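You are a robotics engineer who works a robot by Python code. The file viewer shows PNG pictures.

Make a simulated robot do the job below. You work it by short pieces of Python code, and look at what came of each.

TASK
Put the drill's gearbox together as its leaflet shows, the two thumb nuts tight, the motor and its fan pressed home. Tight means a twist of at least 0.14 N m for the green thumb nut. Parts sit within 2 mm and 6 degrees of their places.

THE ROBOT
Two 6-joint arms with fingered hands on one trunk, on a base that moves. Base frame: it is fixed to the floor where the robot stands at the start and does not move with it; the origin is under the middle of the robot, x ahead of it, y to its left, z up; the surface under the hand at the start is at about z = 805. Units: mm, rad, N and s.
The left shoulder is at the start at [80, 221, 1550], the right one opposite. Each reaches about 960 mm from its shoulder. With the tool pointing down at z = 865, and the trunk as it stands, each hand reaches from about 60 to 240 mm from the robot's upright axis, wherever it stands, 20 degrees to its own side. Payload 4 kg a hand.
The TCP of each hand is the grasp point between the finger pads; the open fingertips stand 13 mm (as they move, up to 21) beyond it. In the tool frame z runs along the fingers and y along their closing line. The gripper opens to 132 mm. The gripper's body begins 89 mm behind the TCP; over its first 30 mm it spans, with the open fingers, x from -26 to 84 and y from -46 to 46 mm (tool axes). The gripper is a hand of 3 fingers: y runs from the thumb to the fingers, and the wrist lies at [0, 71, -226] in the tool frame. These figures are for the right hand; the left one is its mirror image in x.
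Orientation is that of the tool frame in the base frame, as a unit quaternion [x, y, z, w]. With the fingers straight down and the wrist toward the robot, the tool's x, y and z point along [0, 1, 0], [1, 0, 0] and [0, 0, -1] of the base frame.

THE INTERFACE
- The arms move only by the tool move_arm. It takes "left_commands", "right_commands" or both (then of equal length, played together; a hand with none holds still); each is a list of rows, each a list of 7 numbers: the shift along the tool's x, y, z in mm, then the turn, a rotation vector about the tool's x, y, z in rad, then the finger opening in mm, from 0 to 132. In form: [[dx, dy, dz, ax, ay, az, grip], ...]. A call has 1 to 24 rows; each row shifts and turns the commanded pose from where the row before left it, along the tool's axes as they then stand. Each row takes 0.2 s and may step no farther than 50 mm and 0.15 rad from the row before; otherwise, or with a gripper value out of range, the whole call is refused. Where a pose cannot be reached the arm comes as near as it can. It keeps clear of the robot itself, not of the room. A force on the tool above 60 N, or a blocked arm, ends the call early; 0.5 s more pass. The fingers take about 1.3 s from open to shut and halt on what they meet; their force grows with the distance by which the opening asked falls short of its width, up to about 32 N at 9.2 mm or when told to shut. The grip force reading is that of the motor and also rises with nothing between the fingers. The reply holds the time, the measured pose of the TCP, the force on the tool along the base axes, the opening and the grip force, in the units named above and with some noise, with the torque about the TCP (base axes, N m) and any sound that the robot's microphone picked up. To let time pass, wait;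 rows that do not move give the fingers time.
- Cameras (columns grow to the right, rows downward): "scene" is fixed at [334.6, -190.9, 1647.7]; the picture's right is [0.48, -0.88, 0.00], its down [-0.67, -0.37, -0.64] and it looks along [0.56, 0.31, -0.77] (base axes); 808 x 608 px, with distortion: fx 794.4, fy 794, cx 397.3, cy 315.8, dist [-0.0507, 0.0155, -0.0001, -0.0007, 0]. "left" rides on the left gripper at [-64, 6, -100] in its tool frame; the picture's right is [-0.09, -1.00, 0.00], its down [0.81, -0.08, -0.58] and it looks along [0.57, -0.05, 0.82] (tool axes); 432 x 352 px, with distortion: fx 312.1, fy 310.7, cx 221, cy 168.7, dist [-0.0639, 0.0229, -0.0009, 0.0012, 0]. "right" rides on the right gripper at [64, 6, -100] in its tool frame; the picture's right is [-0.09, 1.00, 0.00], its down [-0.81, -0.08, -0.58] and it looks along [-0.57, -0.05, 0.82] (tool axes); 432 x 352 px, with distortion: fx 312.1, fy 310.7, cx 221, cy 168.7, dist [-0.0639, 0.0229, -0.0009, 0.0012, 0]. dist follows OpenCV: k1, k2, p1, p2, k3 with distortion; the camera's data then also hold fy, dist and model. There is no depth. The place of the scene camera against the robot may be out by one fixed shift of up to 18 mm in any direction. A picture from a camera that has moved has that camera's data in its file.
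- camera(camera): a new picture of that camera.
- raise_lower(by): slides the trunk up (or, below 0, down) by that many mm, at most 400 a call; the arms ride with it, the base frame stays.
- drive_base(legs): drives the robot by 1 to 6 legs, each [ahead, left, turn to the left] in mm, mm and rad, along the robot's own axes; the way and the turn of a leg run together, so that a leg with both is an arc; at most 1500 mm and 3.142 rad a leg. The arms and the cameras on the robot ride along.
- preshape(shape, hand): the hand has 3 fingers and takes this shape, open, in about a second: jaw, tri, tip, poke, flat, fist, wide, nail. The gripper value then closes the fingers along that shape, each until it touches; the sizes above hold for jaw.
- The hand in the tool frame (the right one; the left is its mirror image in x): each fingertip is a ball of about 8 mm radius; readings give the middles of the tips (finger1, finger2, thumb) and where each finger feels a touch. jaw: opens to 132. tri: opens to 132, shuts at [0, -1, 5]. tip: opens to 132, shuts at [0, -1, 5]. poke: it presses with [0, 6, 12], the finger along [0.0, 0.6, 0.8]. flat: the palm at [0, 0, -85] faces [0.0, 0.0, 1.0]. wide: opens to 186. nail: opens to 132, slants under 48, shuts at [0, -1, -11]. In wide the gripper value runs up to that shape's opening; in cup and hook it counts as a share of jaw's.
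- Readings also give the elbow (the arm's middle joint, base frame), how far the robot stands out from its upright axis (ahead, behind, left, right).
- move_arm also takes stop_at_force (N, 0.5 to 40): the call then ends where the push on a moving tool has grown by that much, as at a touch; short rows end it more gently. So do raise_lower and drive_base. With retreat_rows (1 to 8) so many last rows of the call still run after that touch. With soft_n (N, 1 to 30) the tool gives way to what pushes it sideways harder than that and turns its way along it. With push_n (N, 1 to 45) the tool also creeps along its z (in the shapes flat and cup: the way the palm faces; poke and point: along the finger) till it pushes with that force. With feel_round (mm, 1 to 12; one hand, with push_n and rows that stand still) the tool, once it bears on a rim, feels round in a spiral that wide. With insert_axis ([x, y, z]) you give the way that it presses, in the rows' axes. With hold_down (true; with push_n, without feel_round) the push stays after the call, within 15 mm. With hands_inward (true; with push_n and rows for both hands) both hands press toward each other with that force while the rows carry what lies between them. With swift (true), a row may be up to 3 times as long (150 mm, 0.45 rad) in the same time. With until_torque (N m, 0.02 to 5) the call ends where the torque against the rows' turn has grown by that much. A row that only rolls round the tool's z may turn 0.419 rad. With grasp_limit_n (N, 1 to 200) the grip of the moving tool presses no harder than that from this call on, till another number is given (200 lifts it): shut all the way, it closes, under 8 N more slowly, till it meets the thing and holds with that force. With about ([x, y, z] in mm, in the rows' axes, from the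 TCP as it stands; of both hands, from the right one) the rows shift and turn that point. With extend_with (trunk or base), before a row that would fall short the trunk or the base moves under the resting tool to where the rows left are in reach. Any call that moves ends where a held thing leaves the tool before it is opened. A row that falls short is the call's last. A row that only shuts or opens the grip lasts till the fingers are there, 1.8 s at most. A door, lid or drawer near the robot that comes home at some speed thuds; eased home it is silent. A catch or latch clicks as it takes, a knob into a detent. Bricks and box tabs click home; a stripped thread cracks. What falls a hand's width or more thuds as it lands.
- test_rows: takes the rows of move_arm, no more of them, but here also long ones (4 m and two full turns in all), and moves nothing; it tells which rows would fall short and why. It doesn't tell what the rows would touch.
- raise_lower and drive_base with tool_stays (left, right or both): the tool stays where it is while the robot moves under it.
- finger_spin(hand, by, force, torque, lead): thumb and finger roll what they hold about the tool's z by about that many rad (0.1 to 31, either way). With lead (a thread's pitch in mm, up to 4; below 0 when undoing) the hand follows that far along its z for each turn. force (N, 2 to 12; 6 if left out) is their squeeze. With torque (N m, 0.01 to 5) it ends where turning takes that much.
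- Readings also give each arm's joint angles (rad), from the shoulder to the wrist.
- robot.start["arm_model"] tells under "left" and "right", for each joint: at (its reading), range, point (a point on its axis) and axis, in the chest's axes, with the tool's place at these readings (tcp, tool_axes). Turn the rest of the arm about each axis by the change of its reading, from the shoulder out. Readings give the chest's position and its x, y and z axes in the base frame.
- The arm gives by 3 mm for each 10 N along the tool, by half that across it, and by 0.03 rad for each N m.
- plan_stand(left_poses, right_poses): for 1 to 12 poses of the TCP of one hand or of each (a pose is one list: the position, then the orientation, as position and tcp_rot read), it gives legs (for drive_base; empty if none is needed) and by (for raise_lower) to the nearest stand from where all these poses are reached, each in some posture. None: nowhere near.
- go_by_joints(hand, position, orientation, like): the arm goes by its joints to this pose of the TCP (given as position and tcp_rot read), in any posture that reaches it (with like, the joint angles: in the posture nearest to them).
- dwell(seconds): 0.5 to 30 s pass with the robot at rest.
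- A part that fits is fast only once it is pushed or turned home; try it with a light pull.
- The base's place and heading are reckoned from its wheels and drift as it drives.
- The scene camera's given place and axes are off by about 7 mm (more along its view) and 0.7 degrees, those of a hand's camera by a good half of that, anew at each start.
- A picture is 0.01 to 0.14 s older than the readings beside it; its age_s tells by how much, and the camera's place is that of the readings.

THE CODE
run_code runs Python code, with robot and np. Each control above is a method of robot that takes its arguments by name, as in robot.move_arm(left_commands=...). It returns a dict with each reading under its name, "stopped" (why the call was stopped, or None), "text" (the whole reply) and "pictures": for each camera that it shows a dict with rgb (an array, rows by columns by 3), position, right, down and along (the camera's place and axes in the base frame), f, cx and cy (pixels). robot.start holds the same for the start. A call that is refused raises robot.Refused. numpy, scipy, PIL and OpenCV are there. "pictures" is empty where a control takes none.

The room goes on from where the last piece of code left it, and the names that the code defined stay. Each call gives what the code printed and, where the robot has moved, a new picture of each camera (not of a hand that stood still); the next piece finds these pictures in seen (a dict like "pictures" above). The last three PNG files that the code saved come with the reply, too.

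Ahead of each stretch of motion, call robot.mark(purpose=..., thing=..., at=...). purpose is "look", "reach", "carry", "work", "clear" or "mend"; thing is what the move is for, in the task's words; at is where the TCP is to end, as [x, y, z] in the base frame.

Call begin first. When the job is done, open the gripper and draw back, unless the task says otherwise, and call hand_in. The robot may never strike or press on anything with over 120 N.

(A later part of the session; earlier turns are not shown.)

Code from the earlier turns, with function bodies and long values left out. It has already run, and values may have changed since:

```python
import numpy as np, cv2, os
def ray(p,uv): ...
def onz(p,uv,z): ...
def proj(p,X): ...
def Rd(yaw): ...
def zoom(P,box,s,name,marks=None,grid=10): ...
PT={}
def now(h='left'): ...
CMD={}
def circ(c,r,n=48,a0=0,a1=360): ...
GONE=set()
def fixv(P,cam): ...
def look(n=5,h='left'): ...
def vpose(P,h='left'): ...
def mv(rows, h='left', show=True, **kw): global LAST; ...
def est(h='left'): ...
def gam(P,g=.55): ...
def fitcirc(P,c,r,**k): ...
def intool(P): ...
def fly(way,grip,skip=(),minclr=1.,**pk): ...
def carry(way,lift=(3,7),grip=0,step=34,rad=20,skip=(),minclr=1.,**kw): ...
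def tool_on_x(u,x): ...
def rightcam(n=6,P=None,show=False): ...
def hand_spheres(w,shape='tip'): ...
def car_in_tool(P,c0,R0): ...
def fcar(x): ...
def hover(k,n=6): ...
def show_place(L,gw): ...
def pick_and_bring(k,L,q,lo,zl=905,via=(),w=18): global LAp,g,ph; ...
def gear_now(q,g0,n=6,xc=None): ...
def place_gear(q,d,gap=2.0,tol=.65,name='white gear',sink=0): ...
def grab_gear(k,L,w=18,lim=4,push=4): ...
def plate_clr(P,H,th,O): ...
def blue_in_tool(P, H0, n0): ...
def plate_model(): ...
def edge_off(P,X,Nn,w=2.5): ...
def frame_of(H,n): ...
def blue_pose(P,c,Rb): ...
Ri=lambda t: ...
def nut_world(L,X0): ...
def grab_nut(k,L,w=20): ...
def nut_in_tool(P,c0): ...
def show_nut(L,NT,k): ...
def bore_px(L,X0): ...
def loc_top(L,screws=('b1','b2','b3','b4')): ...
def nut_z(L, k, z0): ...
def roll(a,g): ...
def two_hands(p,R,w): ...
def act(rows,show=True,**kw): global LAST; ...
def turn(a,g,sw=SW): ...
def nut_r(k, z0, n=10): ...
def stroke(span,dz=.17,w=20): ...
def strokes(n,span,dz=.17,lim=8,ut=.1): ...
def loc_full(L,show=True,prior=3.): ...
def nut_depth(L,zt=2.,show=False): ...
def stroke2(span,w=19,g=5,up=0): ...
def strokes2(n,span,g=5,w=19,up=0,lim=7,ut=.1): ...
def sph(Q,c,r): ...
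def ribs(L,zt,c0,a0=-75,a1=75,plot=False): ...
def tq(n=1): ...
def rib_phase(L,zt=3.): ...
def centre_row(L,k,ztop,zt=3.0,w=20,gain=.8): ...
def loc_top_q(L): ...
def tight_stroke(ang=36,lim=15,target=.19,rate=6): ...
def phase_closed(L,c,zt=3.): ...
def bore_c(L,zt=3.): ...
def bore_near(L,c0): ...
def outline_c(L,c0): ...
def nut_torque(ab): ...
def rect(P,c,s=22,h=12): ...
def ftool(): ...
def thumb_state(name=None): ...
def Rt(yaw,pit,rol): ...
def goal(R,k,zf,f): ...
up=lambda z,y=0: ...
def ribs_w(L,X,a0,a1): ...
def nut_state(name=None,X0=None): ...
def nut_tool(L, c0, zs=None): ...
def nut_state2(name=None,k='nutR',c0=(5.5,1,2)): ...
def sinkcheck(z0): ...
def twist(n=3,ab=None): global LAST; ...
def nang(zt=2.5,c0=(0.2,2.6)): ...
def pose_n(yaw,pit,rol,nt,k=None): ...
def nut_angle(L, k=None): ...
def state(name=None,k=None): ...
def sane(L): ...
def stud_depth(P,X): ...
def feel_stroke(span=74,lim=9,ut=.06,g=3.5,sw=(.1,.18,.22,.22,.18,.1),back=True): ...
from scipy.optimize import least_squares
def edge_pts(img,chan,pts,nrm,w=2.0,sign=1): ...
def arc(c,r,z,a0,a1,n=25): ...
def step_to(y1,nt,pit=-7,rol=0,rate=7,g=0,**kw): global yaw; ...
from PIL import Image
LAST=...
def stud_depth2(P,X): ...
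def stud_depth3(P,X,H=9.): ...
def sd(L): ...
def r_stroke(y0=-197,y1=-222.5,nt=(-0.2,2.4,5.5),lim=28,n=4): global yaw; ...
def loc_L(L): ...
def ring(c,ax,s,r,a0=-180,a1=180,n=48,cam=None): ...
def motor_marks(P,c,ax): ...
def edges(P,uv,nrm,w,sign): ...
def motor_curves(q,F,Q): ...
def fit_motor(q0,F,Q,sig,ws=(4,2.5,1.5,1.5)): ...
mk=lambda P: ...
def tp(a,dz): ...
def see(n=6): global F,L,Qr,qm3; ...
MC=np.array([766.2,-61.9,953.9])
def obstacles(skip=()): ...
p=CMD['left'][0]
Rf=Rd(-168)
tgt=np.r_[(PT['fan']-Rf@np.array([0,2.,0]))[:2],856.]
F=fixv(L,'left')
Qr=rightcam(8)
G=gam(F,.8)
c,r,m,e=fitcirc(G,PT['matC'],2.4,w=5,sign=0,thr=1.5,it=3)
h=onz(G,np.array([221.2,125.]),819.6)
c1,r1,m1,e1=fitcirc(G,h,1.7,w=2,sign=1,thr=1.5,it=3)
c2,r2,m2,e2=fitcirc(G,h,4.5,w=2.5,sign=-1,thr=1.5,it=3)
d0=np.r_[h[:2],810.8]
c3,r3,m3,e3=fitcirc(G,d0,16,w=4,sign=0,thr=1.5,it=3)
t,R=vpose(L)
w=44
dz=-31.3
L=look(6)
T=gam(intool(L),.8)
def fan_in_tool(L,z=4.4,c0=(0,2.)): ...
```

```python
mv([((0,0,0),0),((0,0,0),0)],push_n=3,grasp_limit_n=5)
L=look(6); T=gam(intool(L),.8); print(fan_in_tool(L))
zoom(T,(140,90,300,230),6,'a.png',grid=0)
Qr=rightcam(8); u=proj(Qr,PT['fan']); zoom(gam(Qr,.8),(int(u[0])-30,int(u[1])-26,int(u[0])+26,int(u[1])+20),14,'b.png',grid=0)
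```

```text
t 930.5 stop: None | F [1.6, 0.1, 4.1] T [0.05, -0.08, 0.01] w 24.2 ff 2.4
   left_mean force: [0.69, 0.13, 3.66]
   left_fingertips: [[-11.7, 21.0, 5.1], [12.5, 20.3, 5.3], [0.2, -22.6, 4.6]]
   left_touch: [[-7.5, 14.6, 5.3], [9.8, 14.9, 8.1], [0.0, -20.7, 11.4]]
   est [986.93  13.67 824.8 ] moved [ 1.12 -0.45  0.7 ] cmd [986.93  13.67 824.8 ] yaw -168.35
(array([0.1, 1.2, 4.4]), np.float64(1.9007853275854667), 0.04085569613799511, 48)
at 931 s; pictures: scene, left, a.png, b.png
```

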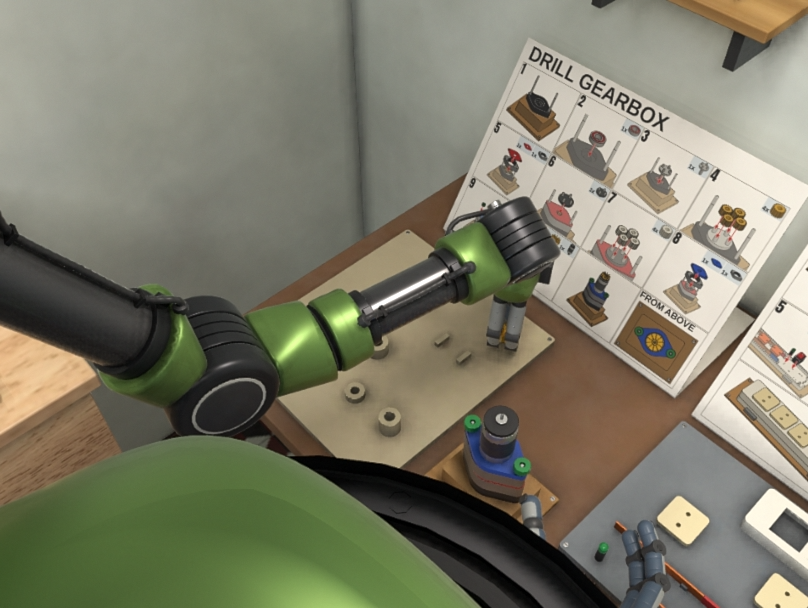

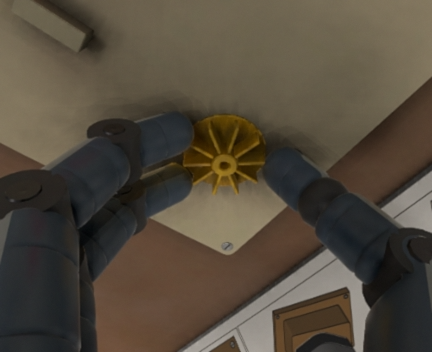

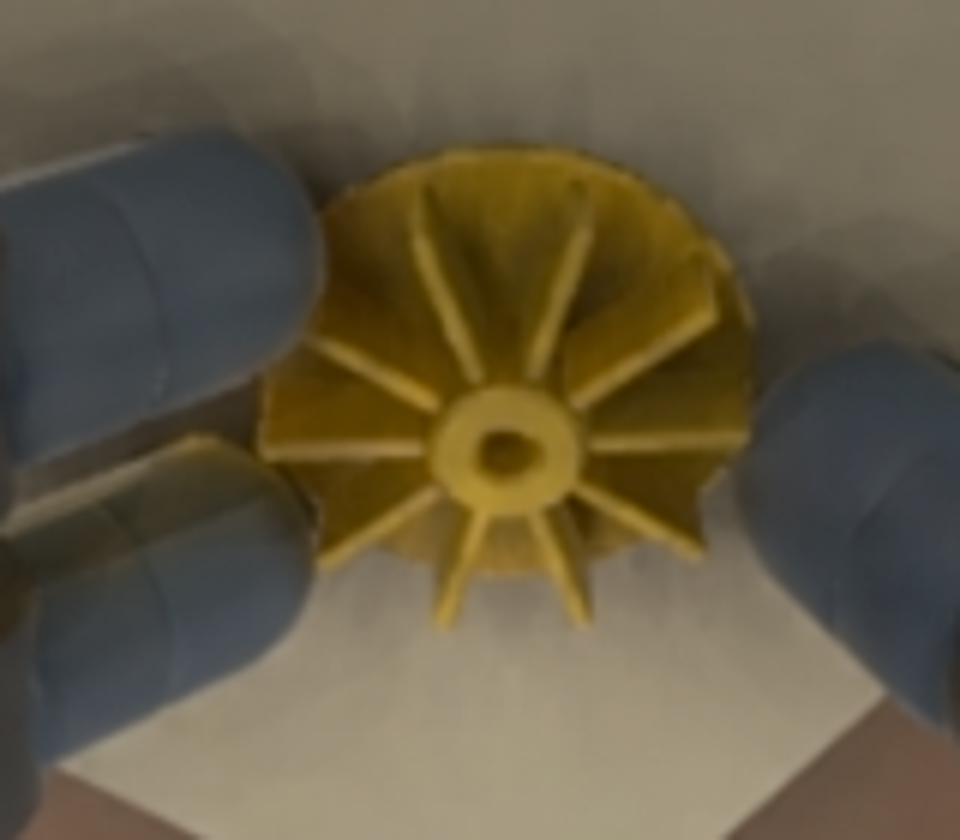

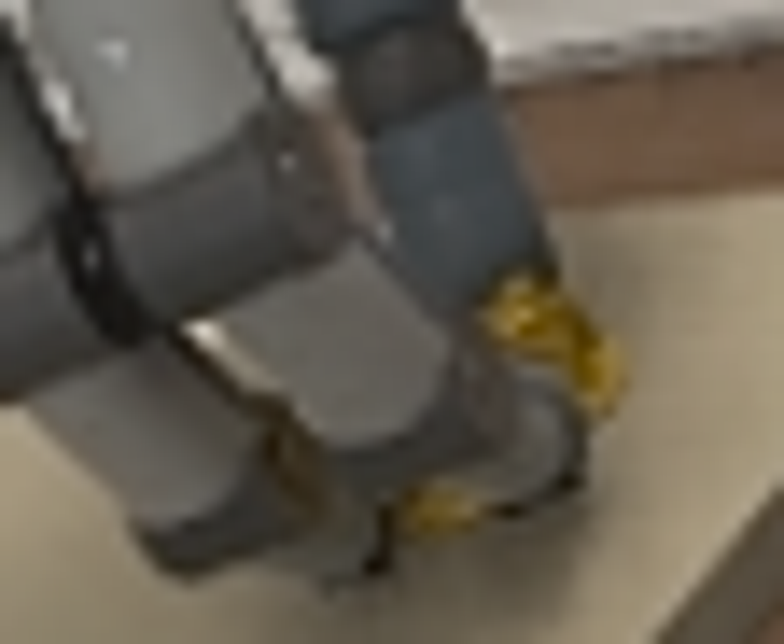

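```python
Lf1=L; f0=fan_in_tool(L)[0]
pT=np.r_[(MC-Rf@np.array([f0[0],f0[1],0]))[:2],988.]
robot.mark(purpose='carry',thing='fan',at=[float(pT[0]),float(pT[1]),972.])
CMD['left']=(CMD['left'][0],now()[1])
mv([((0,0,4),0),((0,0,7),0)])
L=look(5); f=fan_in_tool(L); print(f)
zoom(gam(intool(L),.8),(140,90,300,230),6,'a.png',grid=0)
ok=np.linalg.norm((f[0]-f0)[:2])<1.0 and f[2]<.15 and LAST['left_width']>20 and not LAST['stopped']
print(ok)
if ok:
    GONE.add('fan'); p=CMD['left'][0]
    carry([(np.r_[p[:2]+(pT[:2]-p[:2])*.08,900.],Rf),(np.r_[p[:2]+(pT[:2]-p[:2])*.6,1002.],Rf),(np.r_[pT[:2],1002.],Rf),(pT,Rf)],lift=(),skip=('fan',),step=32,rad=25,minclr=5)
    L=look(8); o=loc_L(L); print(fan_in_tool(L)); F=fixv(L,'left')
    Image.fromarray(cv2.resize(gam(F,.7)['rgb'],None,fx=2.5,fy=2.5,interpolation=cv2.INTER_CUBIC)).save('a.png')
    Qr=rightcam(8); zoom(gam(Qr,.7),(80,50,220,190),7,'b.png',grid=0)
```

```text
t 931.5 stop: None | F [-0.2, 0.3, -0.5] T [-0.01, 0.01, 0.0] w 24.7 ff 5.2
   left_fingertips: [[-12.2, 20.1, 4.7], [12.3, 19.4, 5.5], [-0.1, -21.3, 3.5]]
   left_touch: [[-7.0, 14.9, 4.8], [9.5, 14.3, 5.4], [0.0, -13.9, 5.1]]
   est [985.02  14.43 834.09] moved [-1.91  0.76  9.29] cmd [986.93  13.67 835.8 ] yaw -168.33
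(array([0.14, 1.28, 4.4 ]), np.float64(1.895545890978989), 0.05130382259492694, 48)
True
Traceback (most recent call last):
  File "code338", line 12, in <module>
    carry([(np.r_[p[:2]+(pT[:2]-p[:2])*.08,900.],Rf),(np.r_[p[:2]+(pT[:2]-p[:2])*.6,1002.],Rf),(np.r_[pT[:2],1002.],Rf),(pT,Rf)],lift=(),skip=('fan',),step=32,rad=25,minclr=5)
    ~~~~~^^^^^^^^^^^^^^^^^^^^^^^^^^^^^^^^^^^^^^^^^^^^^^^^^^^^^^^^^^^^^^^^^^^^^^^^^^^^^^^^^^^^^^^^^^^^^^^^^^^^^^^^^^^^^^^^^^^^^^^^^^^^^^^^^^^^^^^^^^^^^^^^^^^^^^^^^^^^^^^^^^^^^^
  File "code85", line 5, in carry
    Q,_=plan_path(P[-1][0],R0_,way,0,0,step=step,rad=rad); P+=Q
                  ~^^^^
IndexError: list index out of range
at 931 s; pictures: scene, left, a.png
```

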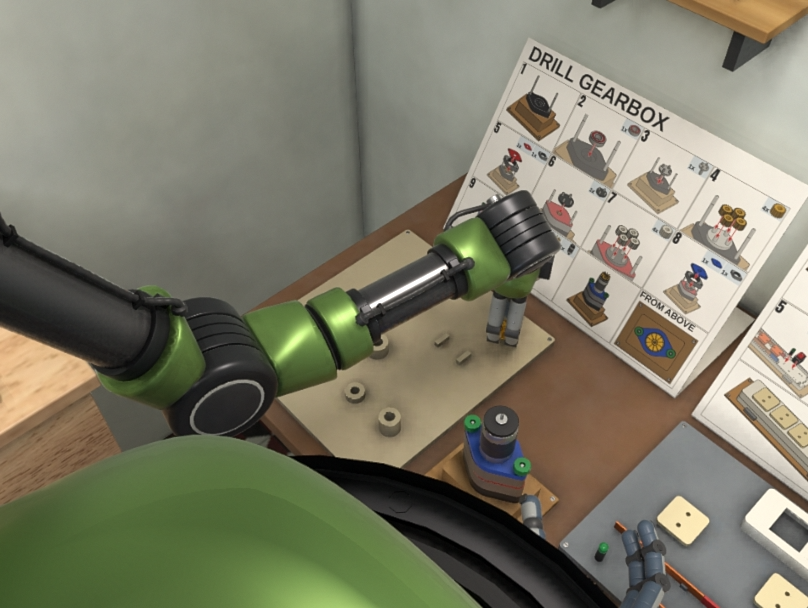

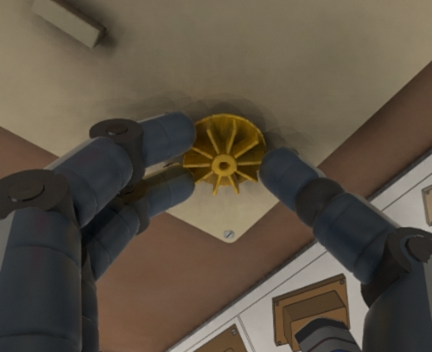

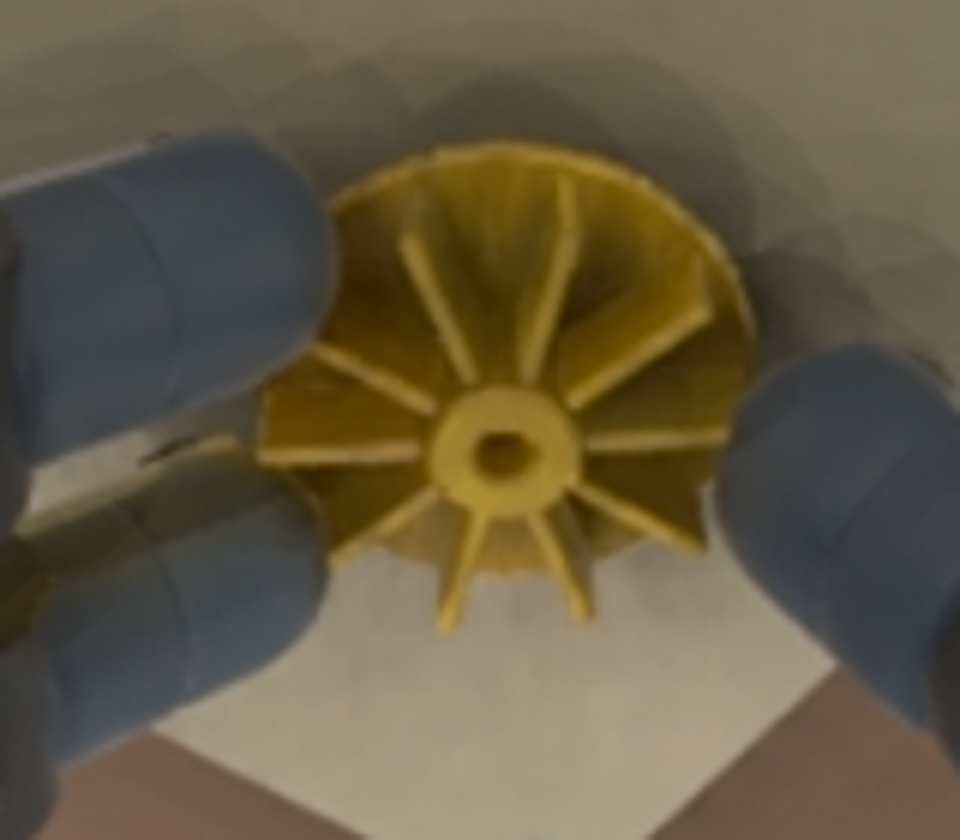

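```python
p=CMD['left'][0]
carry([(np.r_[p[:2]+(pT[:2]-p[:2])*.08,900.],Rf),(np.r_[p[:2]+(pT[:2]-p[:2])*.6,1002.],Rf),(np.r_[pT[:2],1002.],Rf),(pT,Rf)],lift=(6,),skip=('fan',),step=32,rad=25,minclr=5)
L=look(8); o=loc_L(L); print(fan_in_tool(L)); F=fixv(L,'left')
Image.fromarray(cv2.resize(gam(F,.7)['rgb'],None,fx=2.5,fy=2.5,interpolation=cv2.INTER_CUBIC)).save('a.png')
Qr=rightcam(8); zoom(gam(Qr,.7),(80,50,220,190),7,'b.png',grid=0)
```

```text
rows 14 min clr (18.2, 'shaft')
t 934.8 stop: None | F [0.0, 0.3, -0.6] T [0.03, -0.01, 0.01] w 24.7 ff 4.8
   left_fingertips: [[-12.2, 20.1, 4.7], [12.3, 19.4, 5.5], [-0.1, -21.3, 3.5]]
   left_touch: [[-6.9, 15.3, 5.1], [8.9, 13.9, 4.8], [-1.2, -13.2, 4.7]]
   est [768.05 -60.68 987.67] moved [-216.97  -75.11  153.58] cmd [767.36 -61.55 988.  ] yaw -167.79 tilt [-0.34 -0.04]
loc ['b2', 'b4', 'sLt'] dv-prior [-1.11 -0.8   0.22] [ 0.01  0.02 -0.02] res 0.15 tcp [766.95 -61.48 987.89]
(array([0.14, 1.17, 4.4 ]), np.float64(1.9017122810476434), 0.05403546917930424, 48)
at 935 s; pictures: scene, left, a.png, b.png
```

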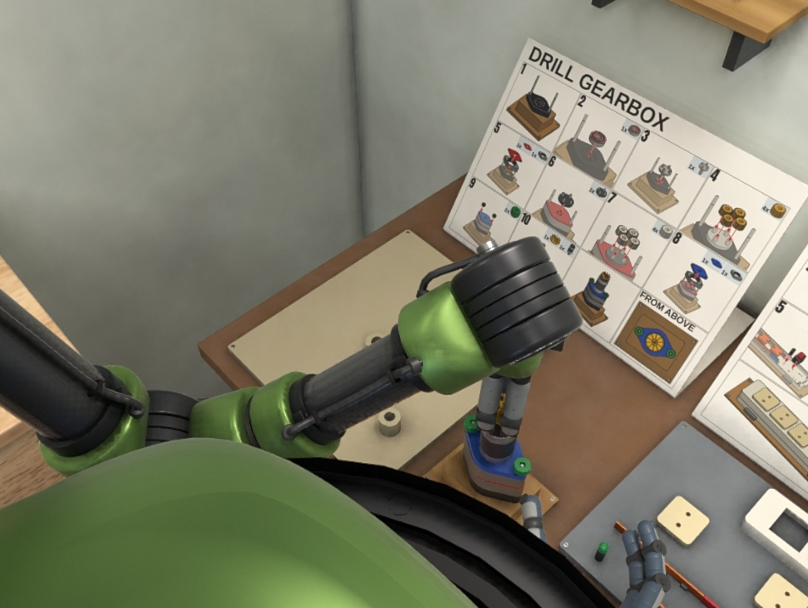

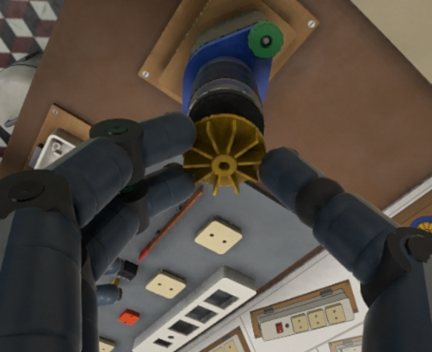

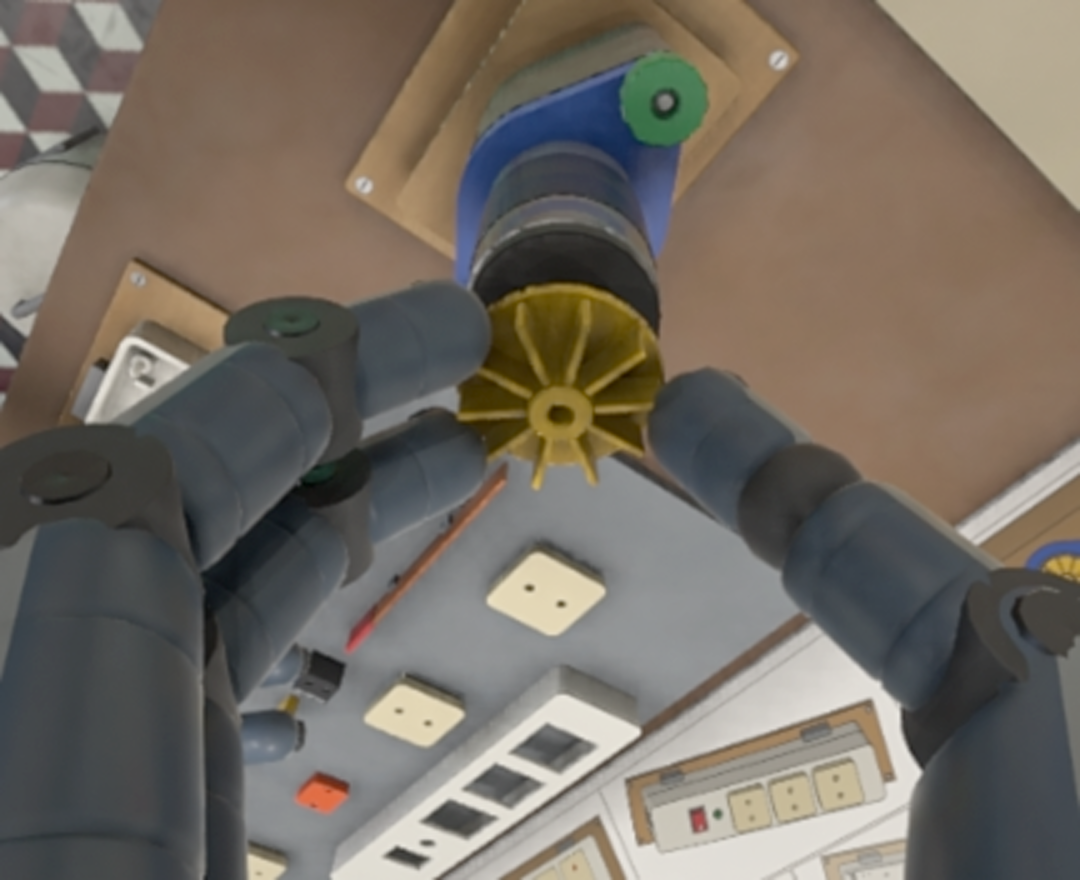

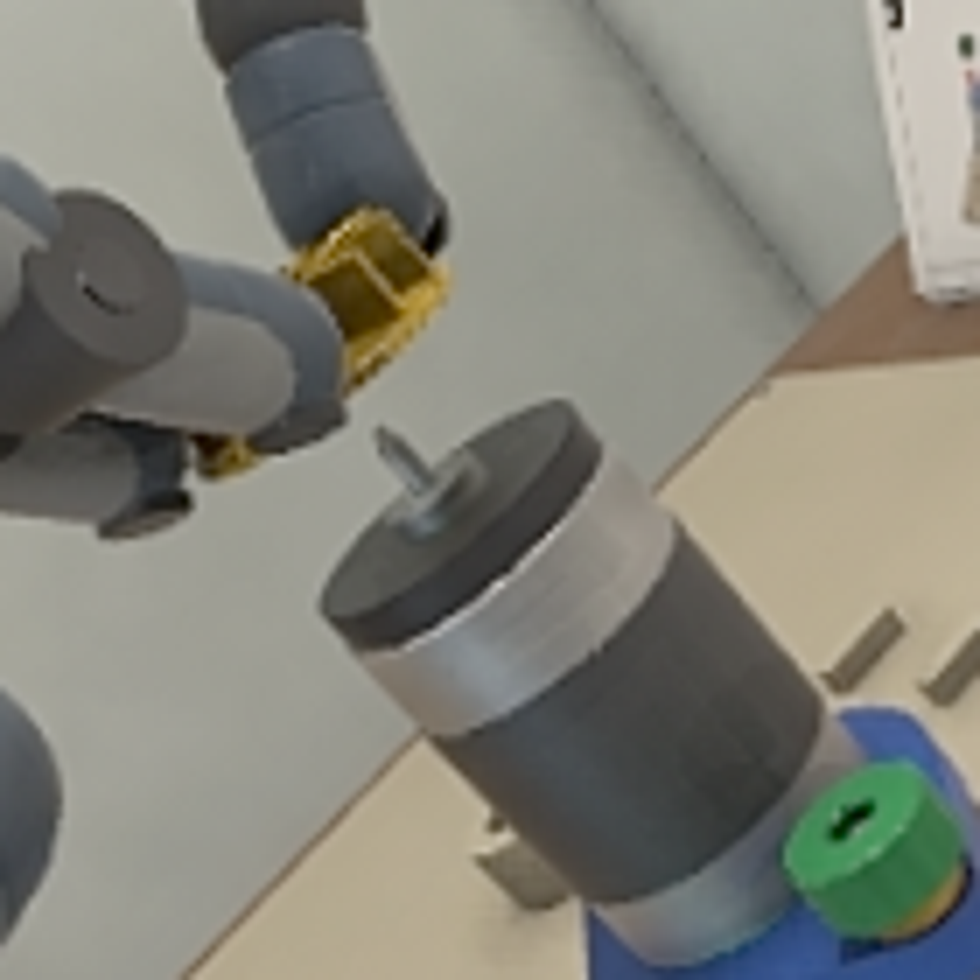

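```python
def fan_world(L):
    f=fan_in_tool(L)[0]; t,R=vpose(L); return t+R@f, t+R@(f+[0,0,10.]), R
top,bot,R=fan_world(L); print('fan top',top,'bottom',bot,'d',MC[:2]-bot[:2])
T=gam(intool(L),.8)
f=fan_in_tool(L)[0]
# disc check in tool frame
c3,r3,m3,e3=fitcirc(T,f+[0,0,8.8],16.9,w=3,sign=0,thr=1.5,it=3); print('disc',c3,r3,m3,len(e3))
# motor rings from left camera only
G=gam(F,.6)
def motor_left(F,c0):
    c=c0.copy()
    for w in (3,2,1.5):
        obs=[]
        for s,r,a0,a1,sg in ((-16.3,18.85,-50,50,-1),(-44.4,18.85,-55,55,1),(-55.85,18.35,-55,55,0)):
            X=ring(c,np.array([0,0,1.]),s,r,a0,a1,20,F['position']); X2=X-[0,0,.3]
            uv=proj(F,X); t=np.gradient(uv,axis=0); n=np.c_[t[:,1],-t[:,0]]; n/=np.linalg.norm(n,axis=1)[:,None]; n*=np.sign(((proj(F,X2)-uv)*n).sum(1))[:,None]
            e=edges(F,uv,n,w,sg); obs.append((X-c,uv+np.nan_to_num(e)[:,None]*n,n,np.isfinite(e)))
        g=lambda x:np.concatenate([((proj(F,X+np.r_[x,c0[2]])-o)*n).sum(1)[m] for X,o,n,m in obs])
        s=least_squares(g,c[:2],loss='soft_l1',f_scale=.3); c[:2]=s.x
    return c,np.median(np.abs(s.fun))
print(motor_left(G,MC))
Gq=gam(Qr,.7)
marks=[proj(Gq,circ(bot-[0,0,0],16.9,72)),proj(Gq,np.array([bot+[0,0,z] for z in np.arange(-22,11,1.)])),proj(Gq,circ(MC,17.9,72)),proj(Gq,circ(MC+[0,0,2.9],6,30))]
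zoom(Gq,(98,70,178,150),12,'b.png',marks=marks)
zoom(G,(175,45,275,205),6,'a.png',marks=[proj(G,circ(MC,17.9,72)),proj(G,circ(bot+[0,0,1.2],16.9,72)),proj(G,circ(MC-[0,0,16.3],18.85,72))])
```

```text
fan top [765.81 -61.87 983.5 ] bottom [765.74 -61.88 973.5 ] d [ 0.46 -0.02]
disc [-0.59  1.3  13.2 ] 16.916012120592598 0.1730738748138272 45
(array([766.26, -61.69, 953.9 ]), np.float64(0.2890699569030414))
at 935 s; pictures: b.png, a.png
```

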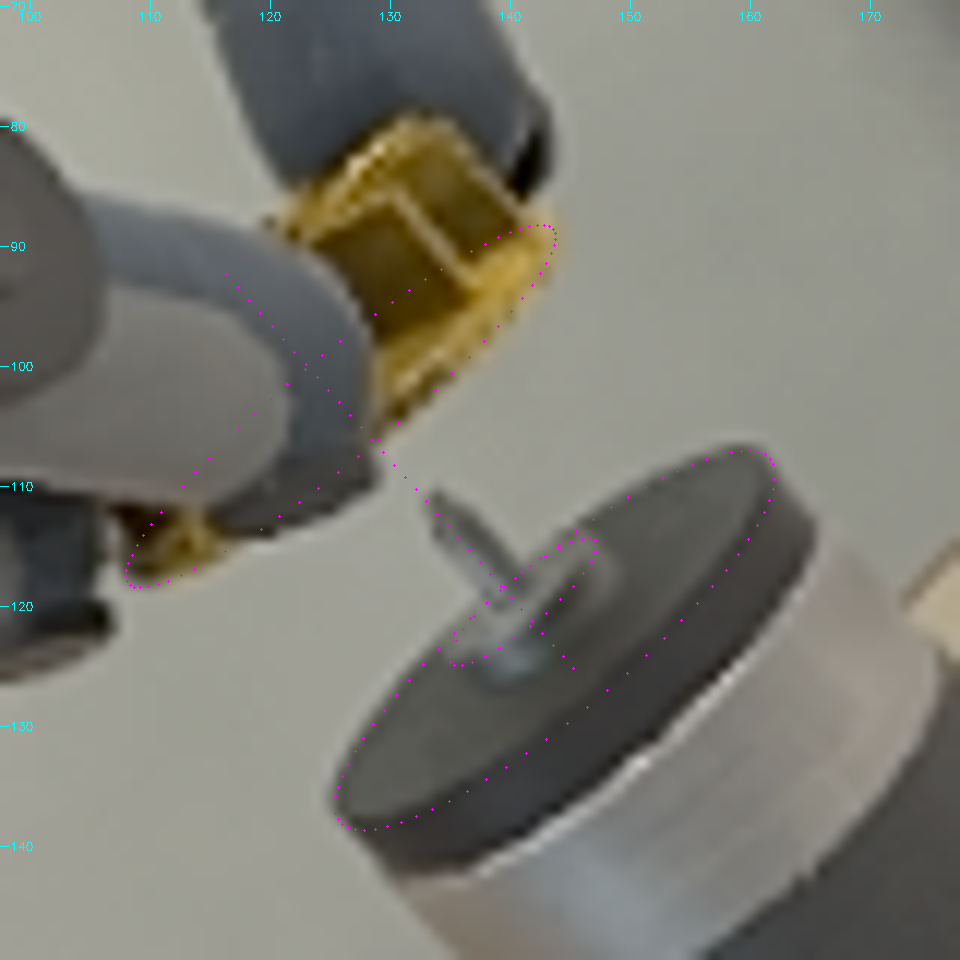

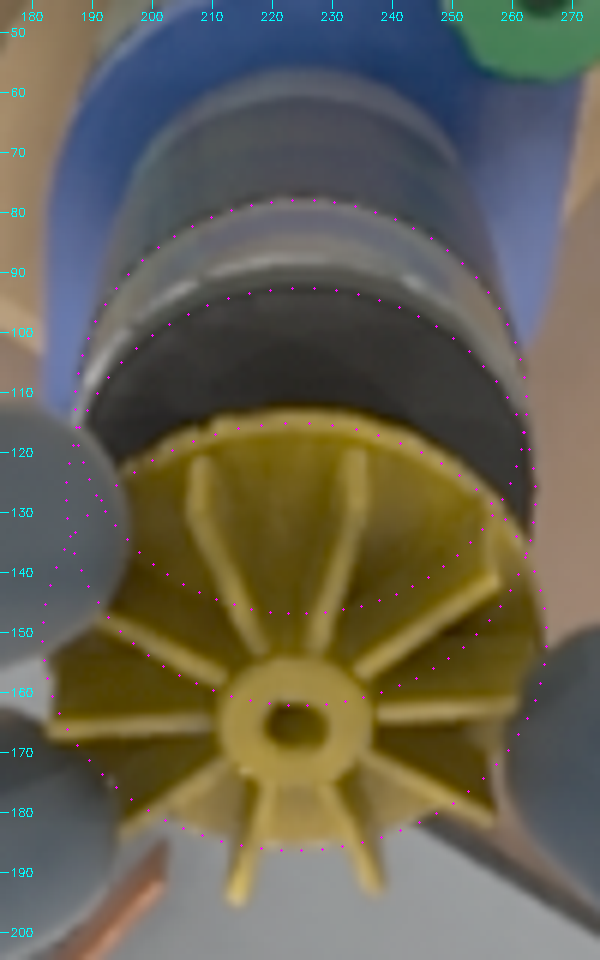

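```python
robot.mark(purpose='carry',thing='fan',at=[767.4,-61.5,971.])
mv([((0.45,0,-2.5),0),((0,0,-3),0),((0,0,-2.5),0)]+[((0,0,-1.2),0)]*8,stop_at_force=2.5)
def seefan(n=8):
    global L,F,Qr,top,bot
    L=look(n); o=loc_L(L); F=fixv(L,'left'); print(fan_in_tool(L)); top,bot,R=fan_world(L); print('fan top',top,'bottom',bot,'d',MC[:2]-bot[:2])
    Qr=rightcam(n); Gq=gam(Qr,.7); G=gam(F,.7)
    zoom(G,(165,85,285,215),7,'a.png',grid=0)
    zoom(Gq,(98,70,178,150),12,'b.png',marks=[proj(Gq,circ(bot,16.9,48)),proj(Gq,circ(MC,17.9,48))])
seefan()
```

```text
t 937.7 stop: stopped in row 11 (left hand): the force on the tool changed by as much as was asked; the commanded pose now lies on the row's line, as far along as the tool got | F [-0.5, 0.2, 0.5] T [0.02, 0.0, 0.03] w 25.1 ff 5.4
   left_fingertips: [[-12.2, 20.1, 4.7], [12.3, 19.4, 5.5], [-0.2, -22.6, 3.9]]
   left_touch: [[-6.9, 14.4, 5.4], [8.7, 13.2, 4.3], [-1.4, -14.8, 4.6]]
   stopped in row 11 (left hand): the force on the tool changed by as much as was asked; the commanded pose now lies on the row's line, as far along as the tool got
   est [768.05 -61.68 973.58] moved [ -0.    -1.   -14.09] cmd [768.05 -61.68 973.58] yaw -167.74
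loc ['b2', 'b4', 'sLt'] dv-prior [-0.89 -0.2  -0.31] [-0.02  0.05 -0.03] res 0.21 tcp [767.16 -61.88 973.27]
(array([0.17, 0.81, 4.4 ]), np.float64(1.9309987604039138), 0.037868578809306164, 48)
fan top [766.39 -62.22 968.87] bottom [766.33 -62.21 958.87] d [-0.13  0.31]
at 938 s; pictures: scene, left, a.png, b.png
```

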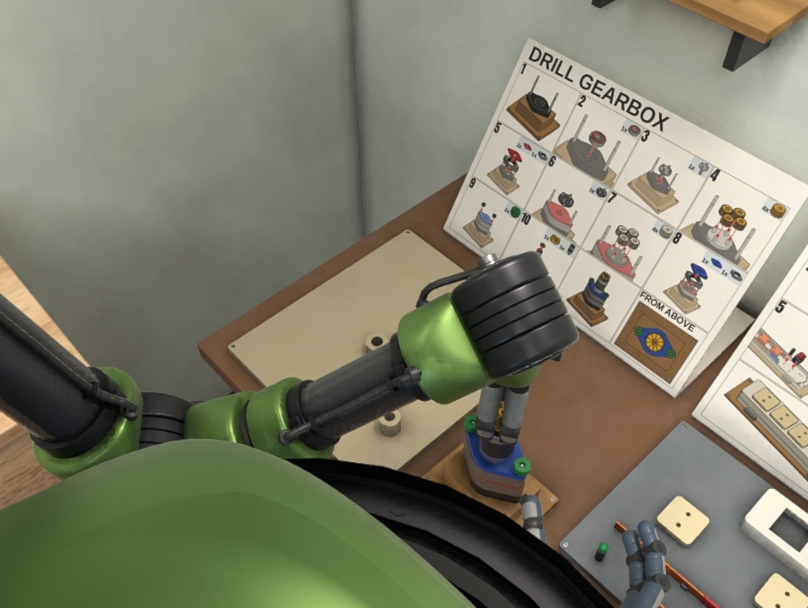

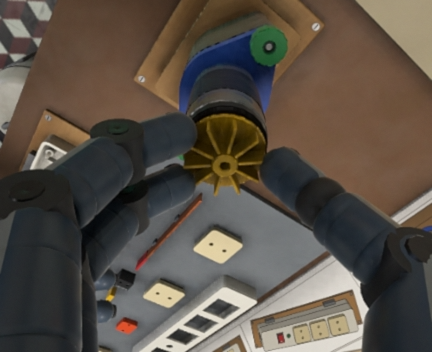

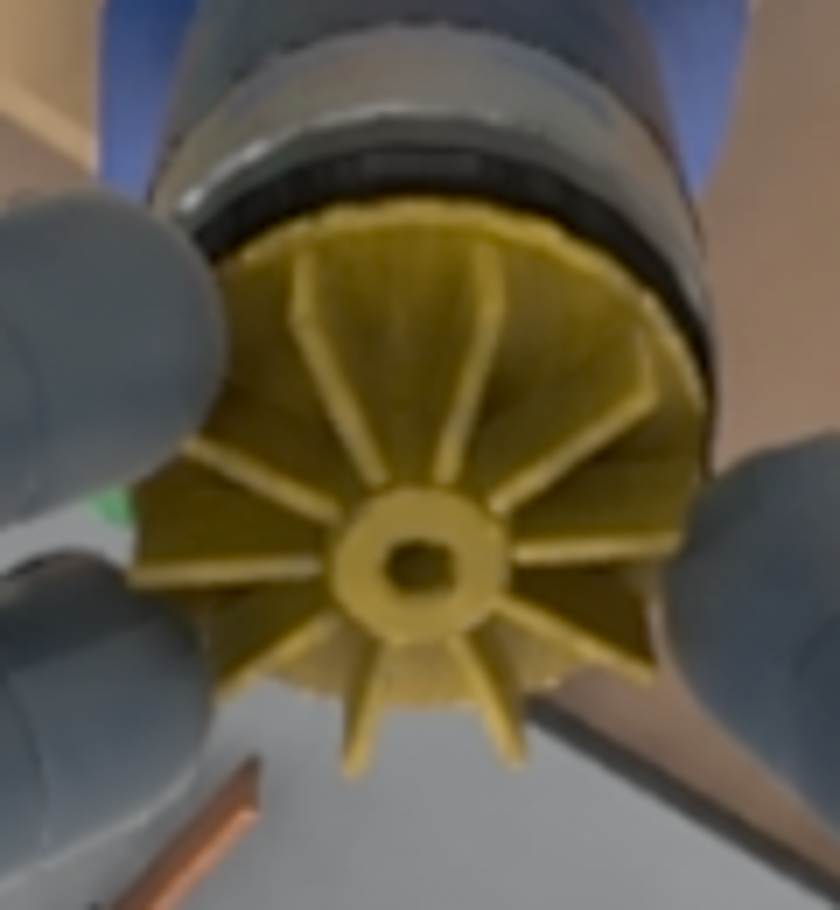

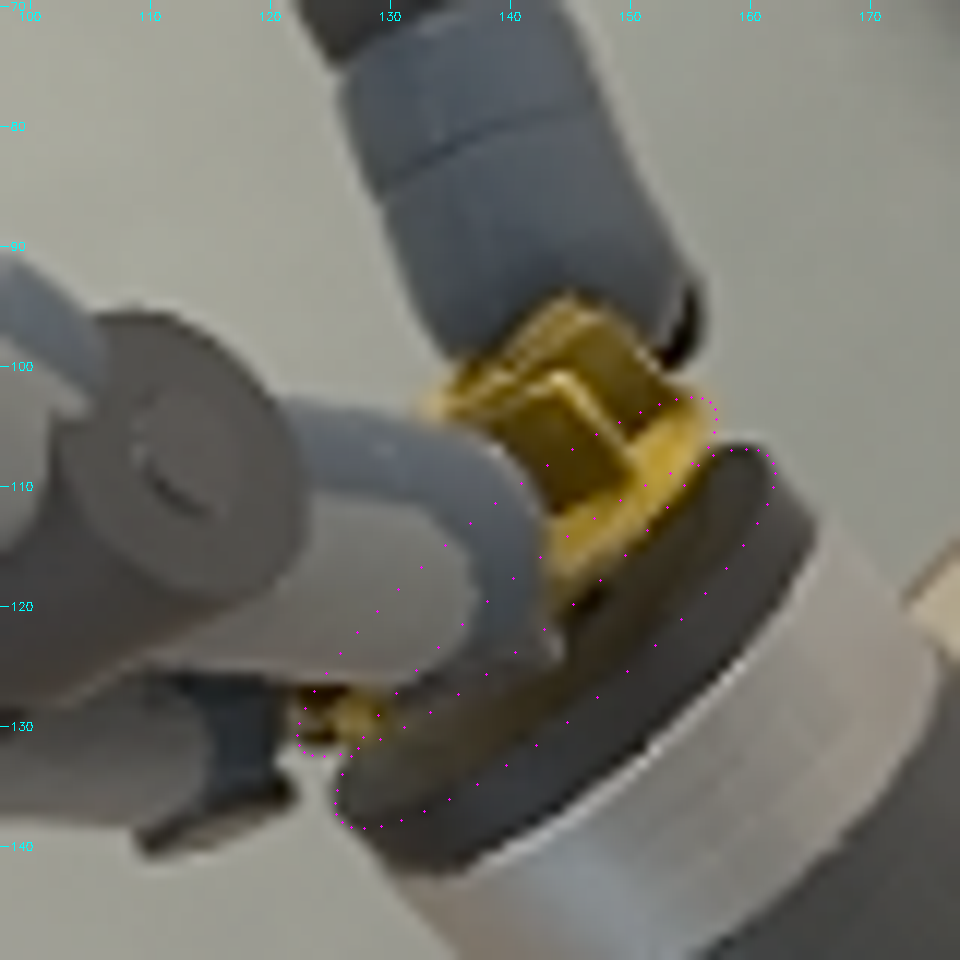

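```python
robot.mark(purpose='work',thing='fan',at=[767.2,-61.8,971.])
r=act([roll(0,0)]*8,push_n=7,grasp_limit_n=9)
seefan()
```

```text
t 939.6 stop: None | F [-1.0, 2.4, 7.7] T [-0.03, 0.04, 0.0] w 25.9 ff 8.7
   left_mean force: [0.38, 1.6, 5.43]
   left_fingertips: [[-12.2, 20.1, 4.7], [12.3, 19.4, 5.5], [0.6, -20.8, 2.3]]
   left_touch: [[-7.0, 16.3, 4.8], [8.8, 13.9, 4.6], [-1.7, -13.5, 3.0]]
   heard: snap, pop
   est [768.31 -63.06 970.04] yaw -167.8 tilt [-0.22  0.03]
loc ['b2', 'b4', 'sLt'] dv-prior [-0.93  0.46  0.23] [-0.03  0.06 -0.02] res 0.21 tcp [767.38 -62.6  970.27]
(array([0.98, 1.13, 4.4 ]), np.float64(1.885437746296955), 0.05589061024883102, 48)
fan top [766.46 -63.8  965.88] bottom [766.41 -63.8  955.88] d [-0.21  1.9 ]
at 940 s; pictures: scene, a.png, b.png
```

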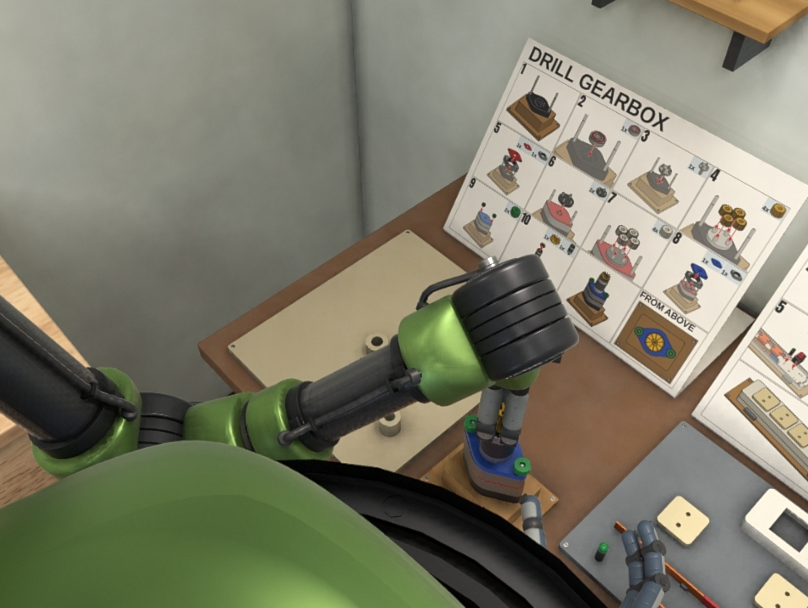

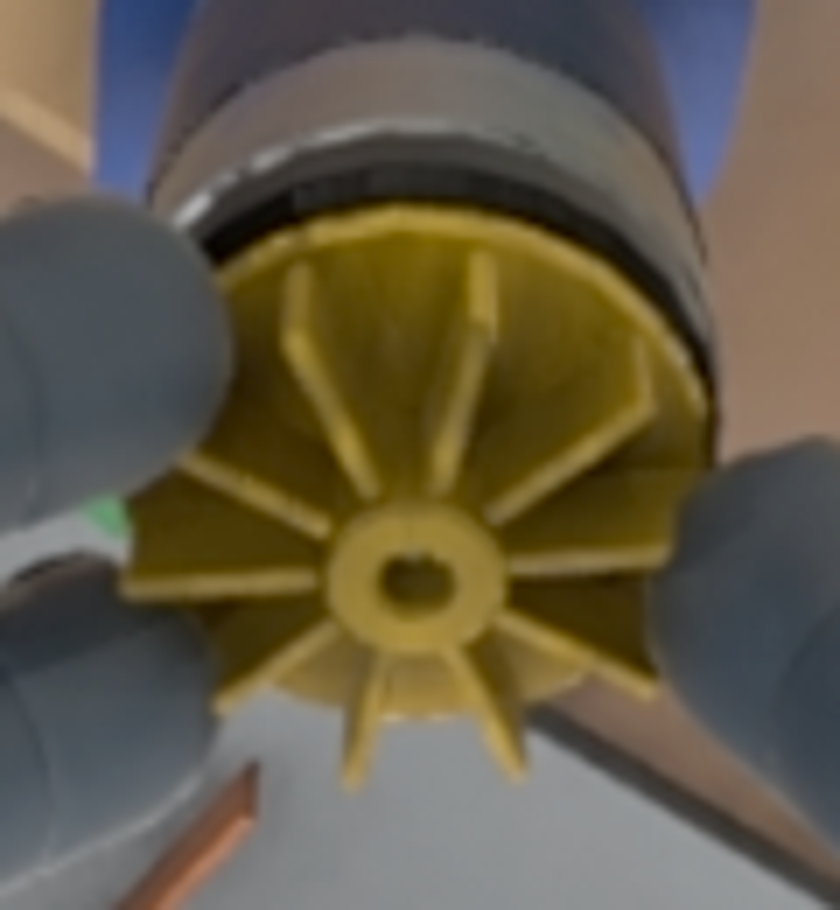

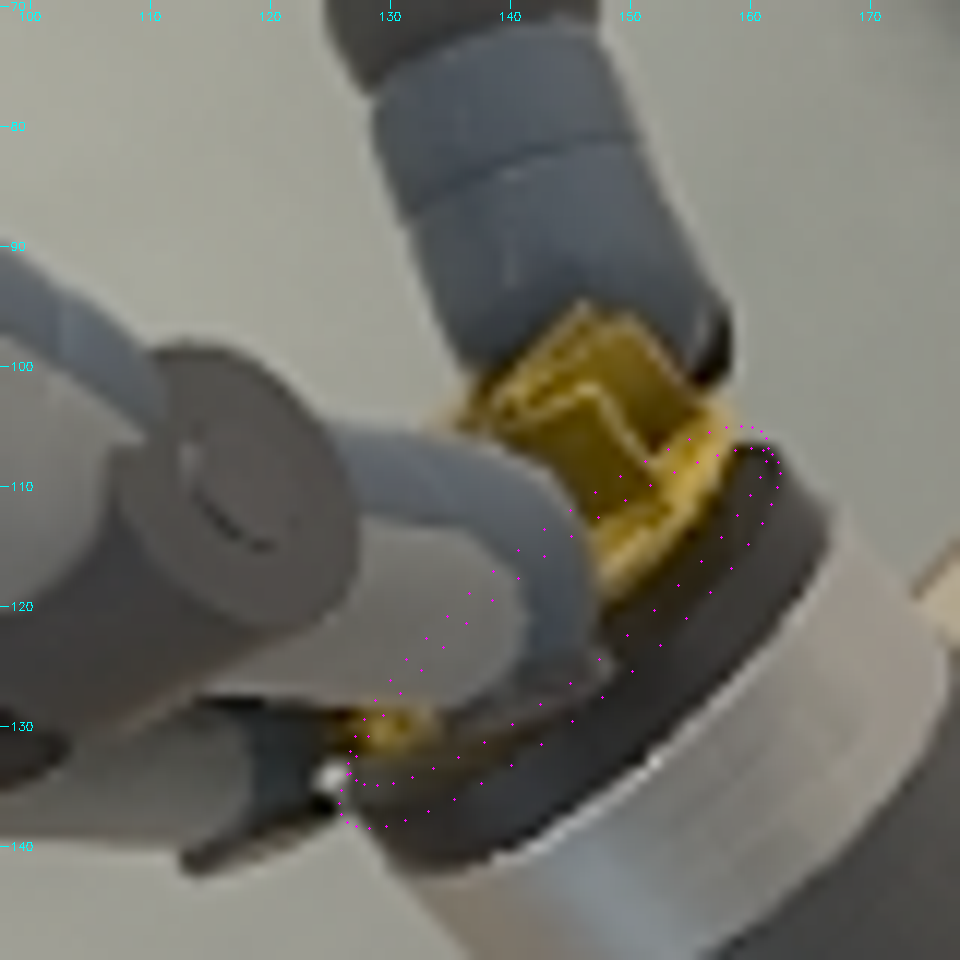

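```python
def on_axis(F,uv,c=MC):
    d=ray(F,np.array([uv],float))[0]; o=F['position']; t=((c[:2]-o[:2])@d[:2])/(d[:2]@d[:2]); X=o+t*d; return X
G=gam(F,.6)
print('hub top on axis',on_axis(F,proj(F,top)))
print('motor (left cam)',motor_left(G,MC))
def motor_right(Q,c0):
    # shift of motor in the side view (along axis, sideways)
    c=c0.copy(); v=(c-Q['position']); v[2]=0; v/=np.linalg.norm(v); s_=np.cross([0,0,1.],v); x=np.zeros(2)
    for w in (3,2,1.5):
        obs=[]; c=c0+s_*x[0]+[0,0,x[1]]
        for s,r,a0,a1,sg in ((-16.3,18.85,-70,70,-1),(-44.4,18.85,-65,30,1),(-55.85,18.35,-55,30,0)):
            X=ring(c,np.array([0,0,1.]),s,r,a0,a1,24,Q['position']); X2=X-[0,0,.3]
            uv=proj(Q,X); t=np.gradient(uv,axis=0); n=np.c_[t[:,1],-t[:,0]]; n/=np.linalg.norm(n,axis=1)[:,None]; n*=np.sign(((proj(Q,X2)-uv)*n).sum(1))[:,None]
            e=edges(Q,uv,n,w,sg); obs.append((X-c,uv+np.nan_to_num(e)[:,None]*n,n,np.isfinite(e)))
        for a in (86,-86):
            X=np.array([ring(c,np.array([0,0,1.]),s,18.85,a,a,1,Q['position'])[0] for s in np.linspace(-18,-36,10)]); X2=X+(X-c)*[.02,.02,0]
            uv=proj(Q,X); t=np.gradient(uv,axis=0); n=np.c_[t[:,1],-t[:,0]]; n/=np.linalg.norm(n,axis=1)[:,None]; n*=np.sign(((proj(Q,X2)-uv)*n).sum(1))[:,None]
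            e=edges(Q,uv,n,w,1); obs.append((X-c,uv+np.nan_to_num(e)[:,None]*n,n,np.isfinite(e)))
        g=lambda x:np.concatenate([((proj(Q,X+c0+s_*x[0]+[0,0,x[1]])-o)*n).sum(1)[m] for X,o,n,m in obs])
        s=least_squares(g,x,loss='soft_l1',f_scale=.3); x=s.x
    return x,np.median(np.abs(s.fun))
print('motor (side)',motor_right(gam(Qr,.7),MC))
Qa=rightcam(24); Gq=gam(Qa,.7)
zoom(Gq,(118,85,174,141),17,'b.png',marks=[proj(Gq,circ(MC+[0,0,2.9],16.9,60)),proj(Gq,circ(MC,17.9,60))])
zoom(Gq,(118,85,174,141),17,'c.png')
```

```text
hub top on axis [765.87 -62.01 968.62]
motor (left cam) (array([765.99, -62.28, 953.9 ]), np.float64(0.5768493271043016))
motor (side) (array([-0.35, -0.21]), np.float64(0.196355786899088))
at 940 s; pictures: b.png, c.png
```

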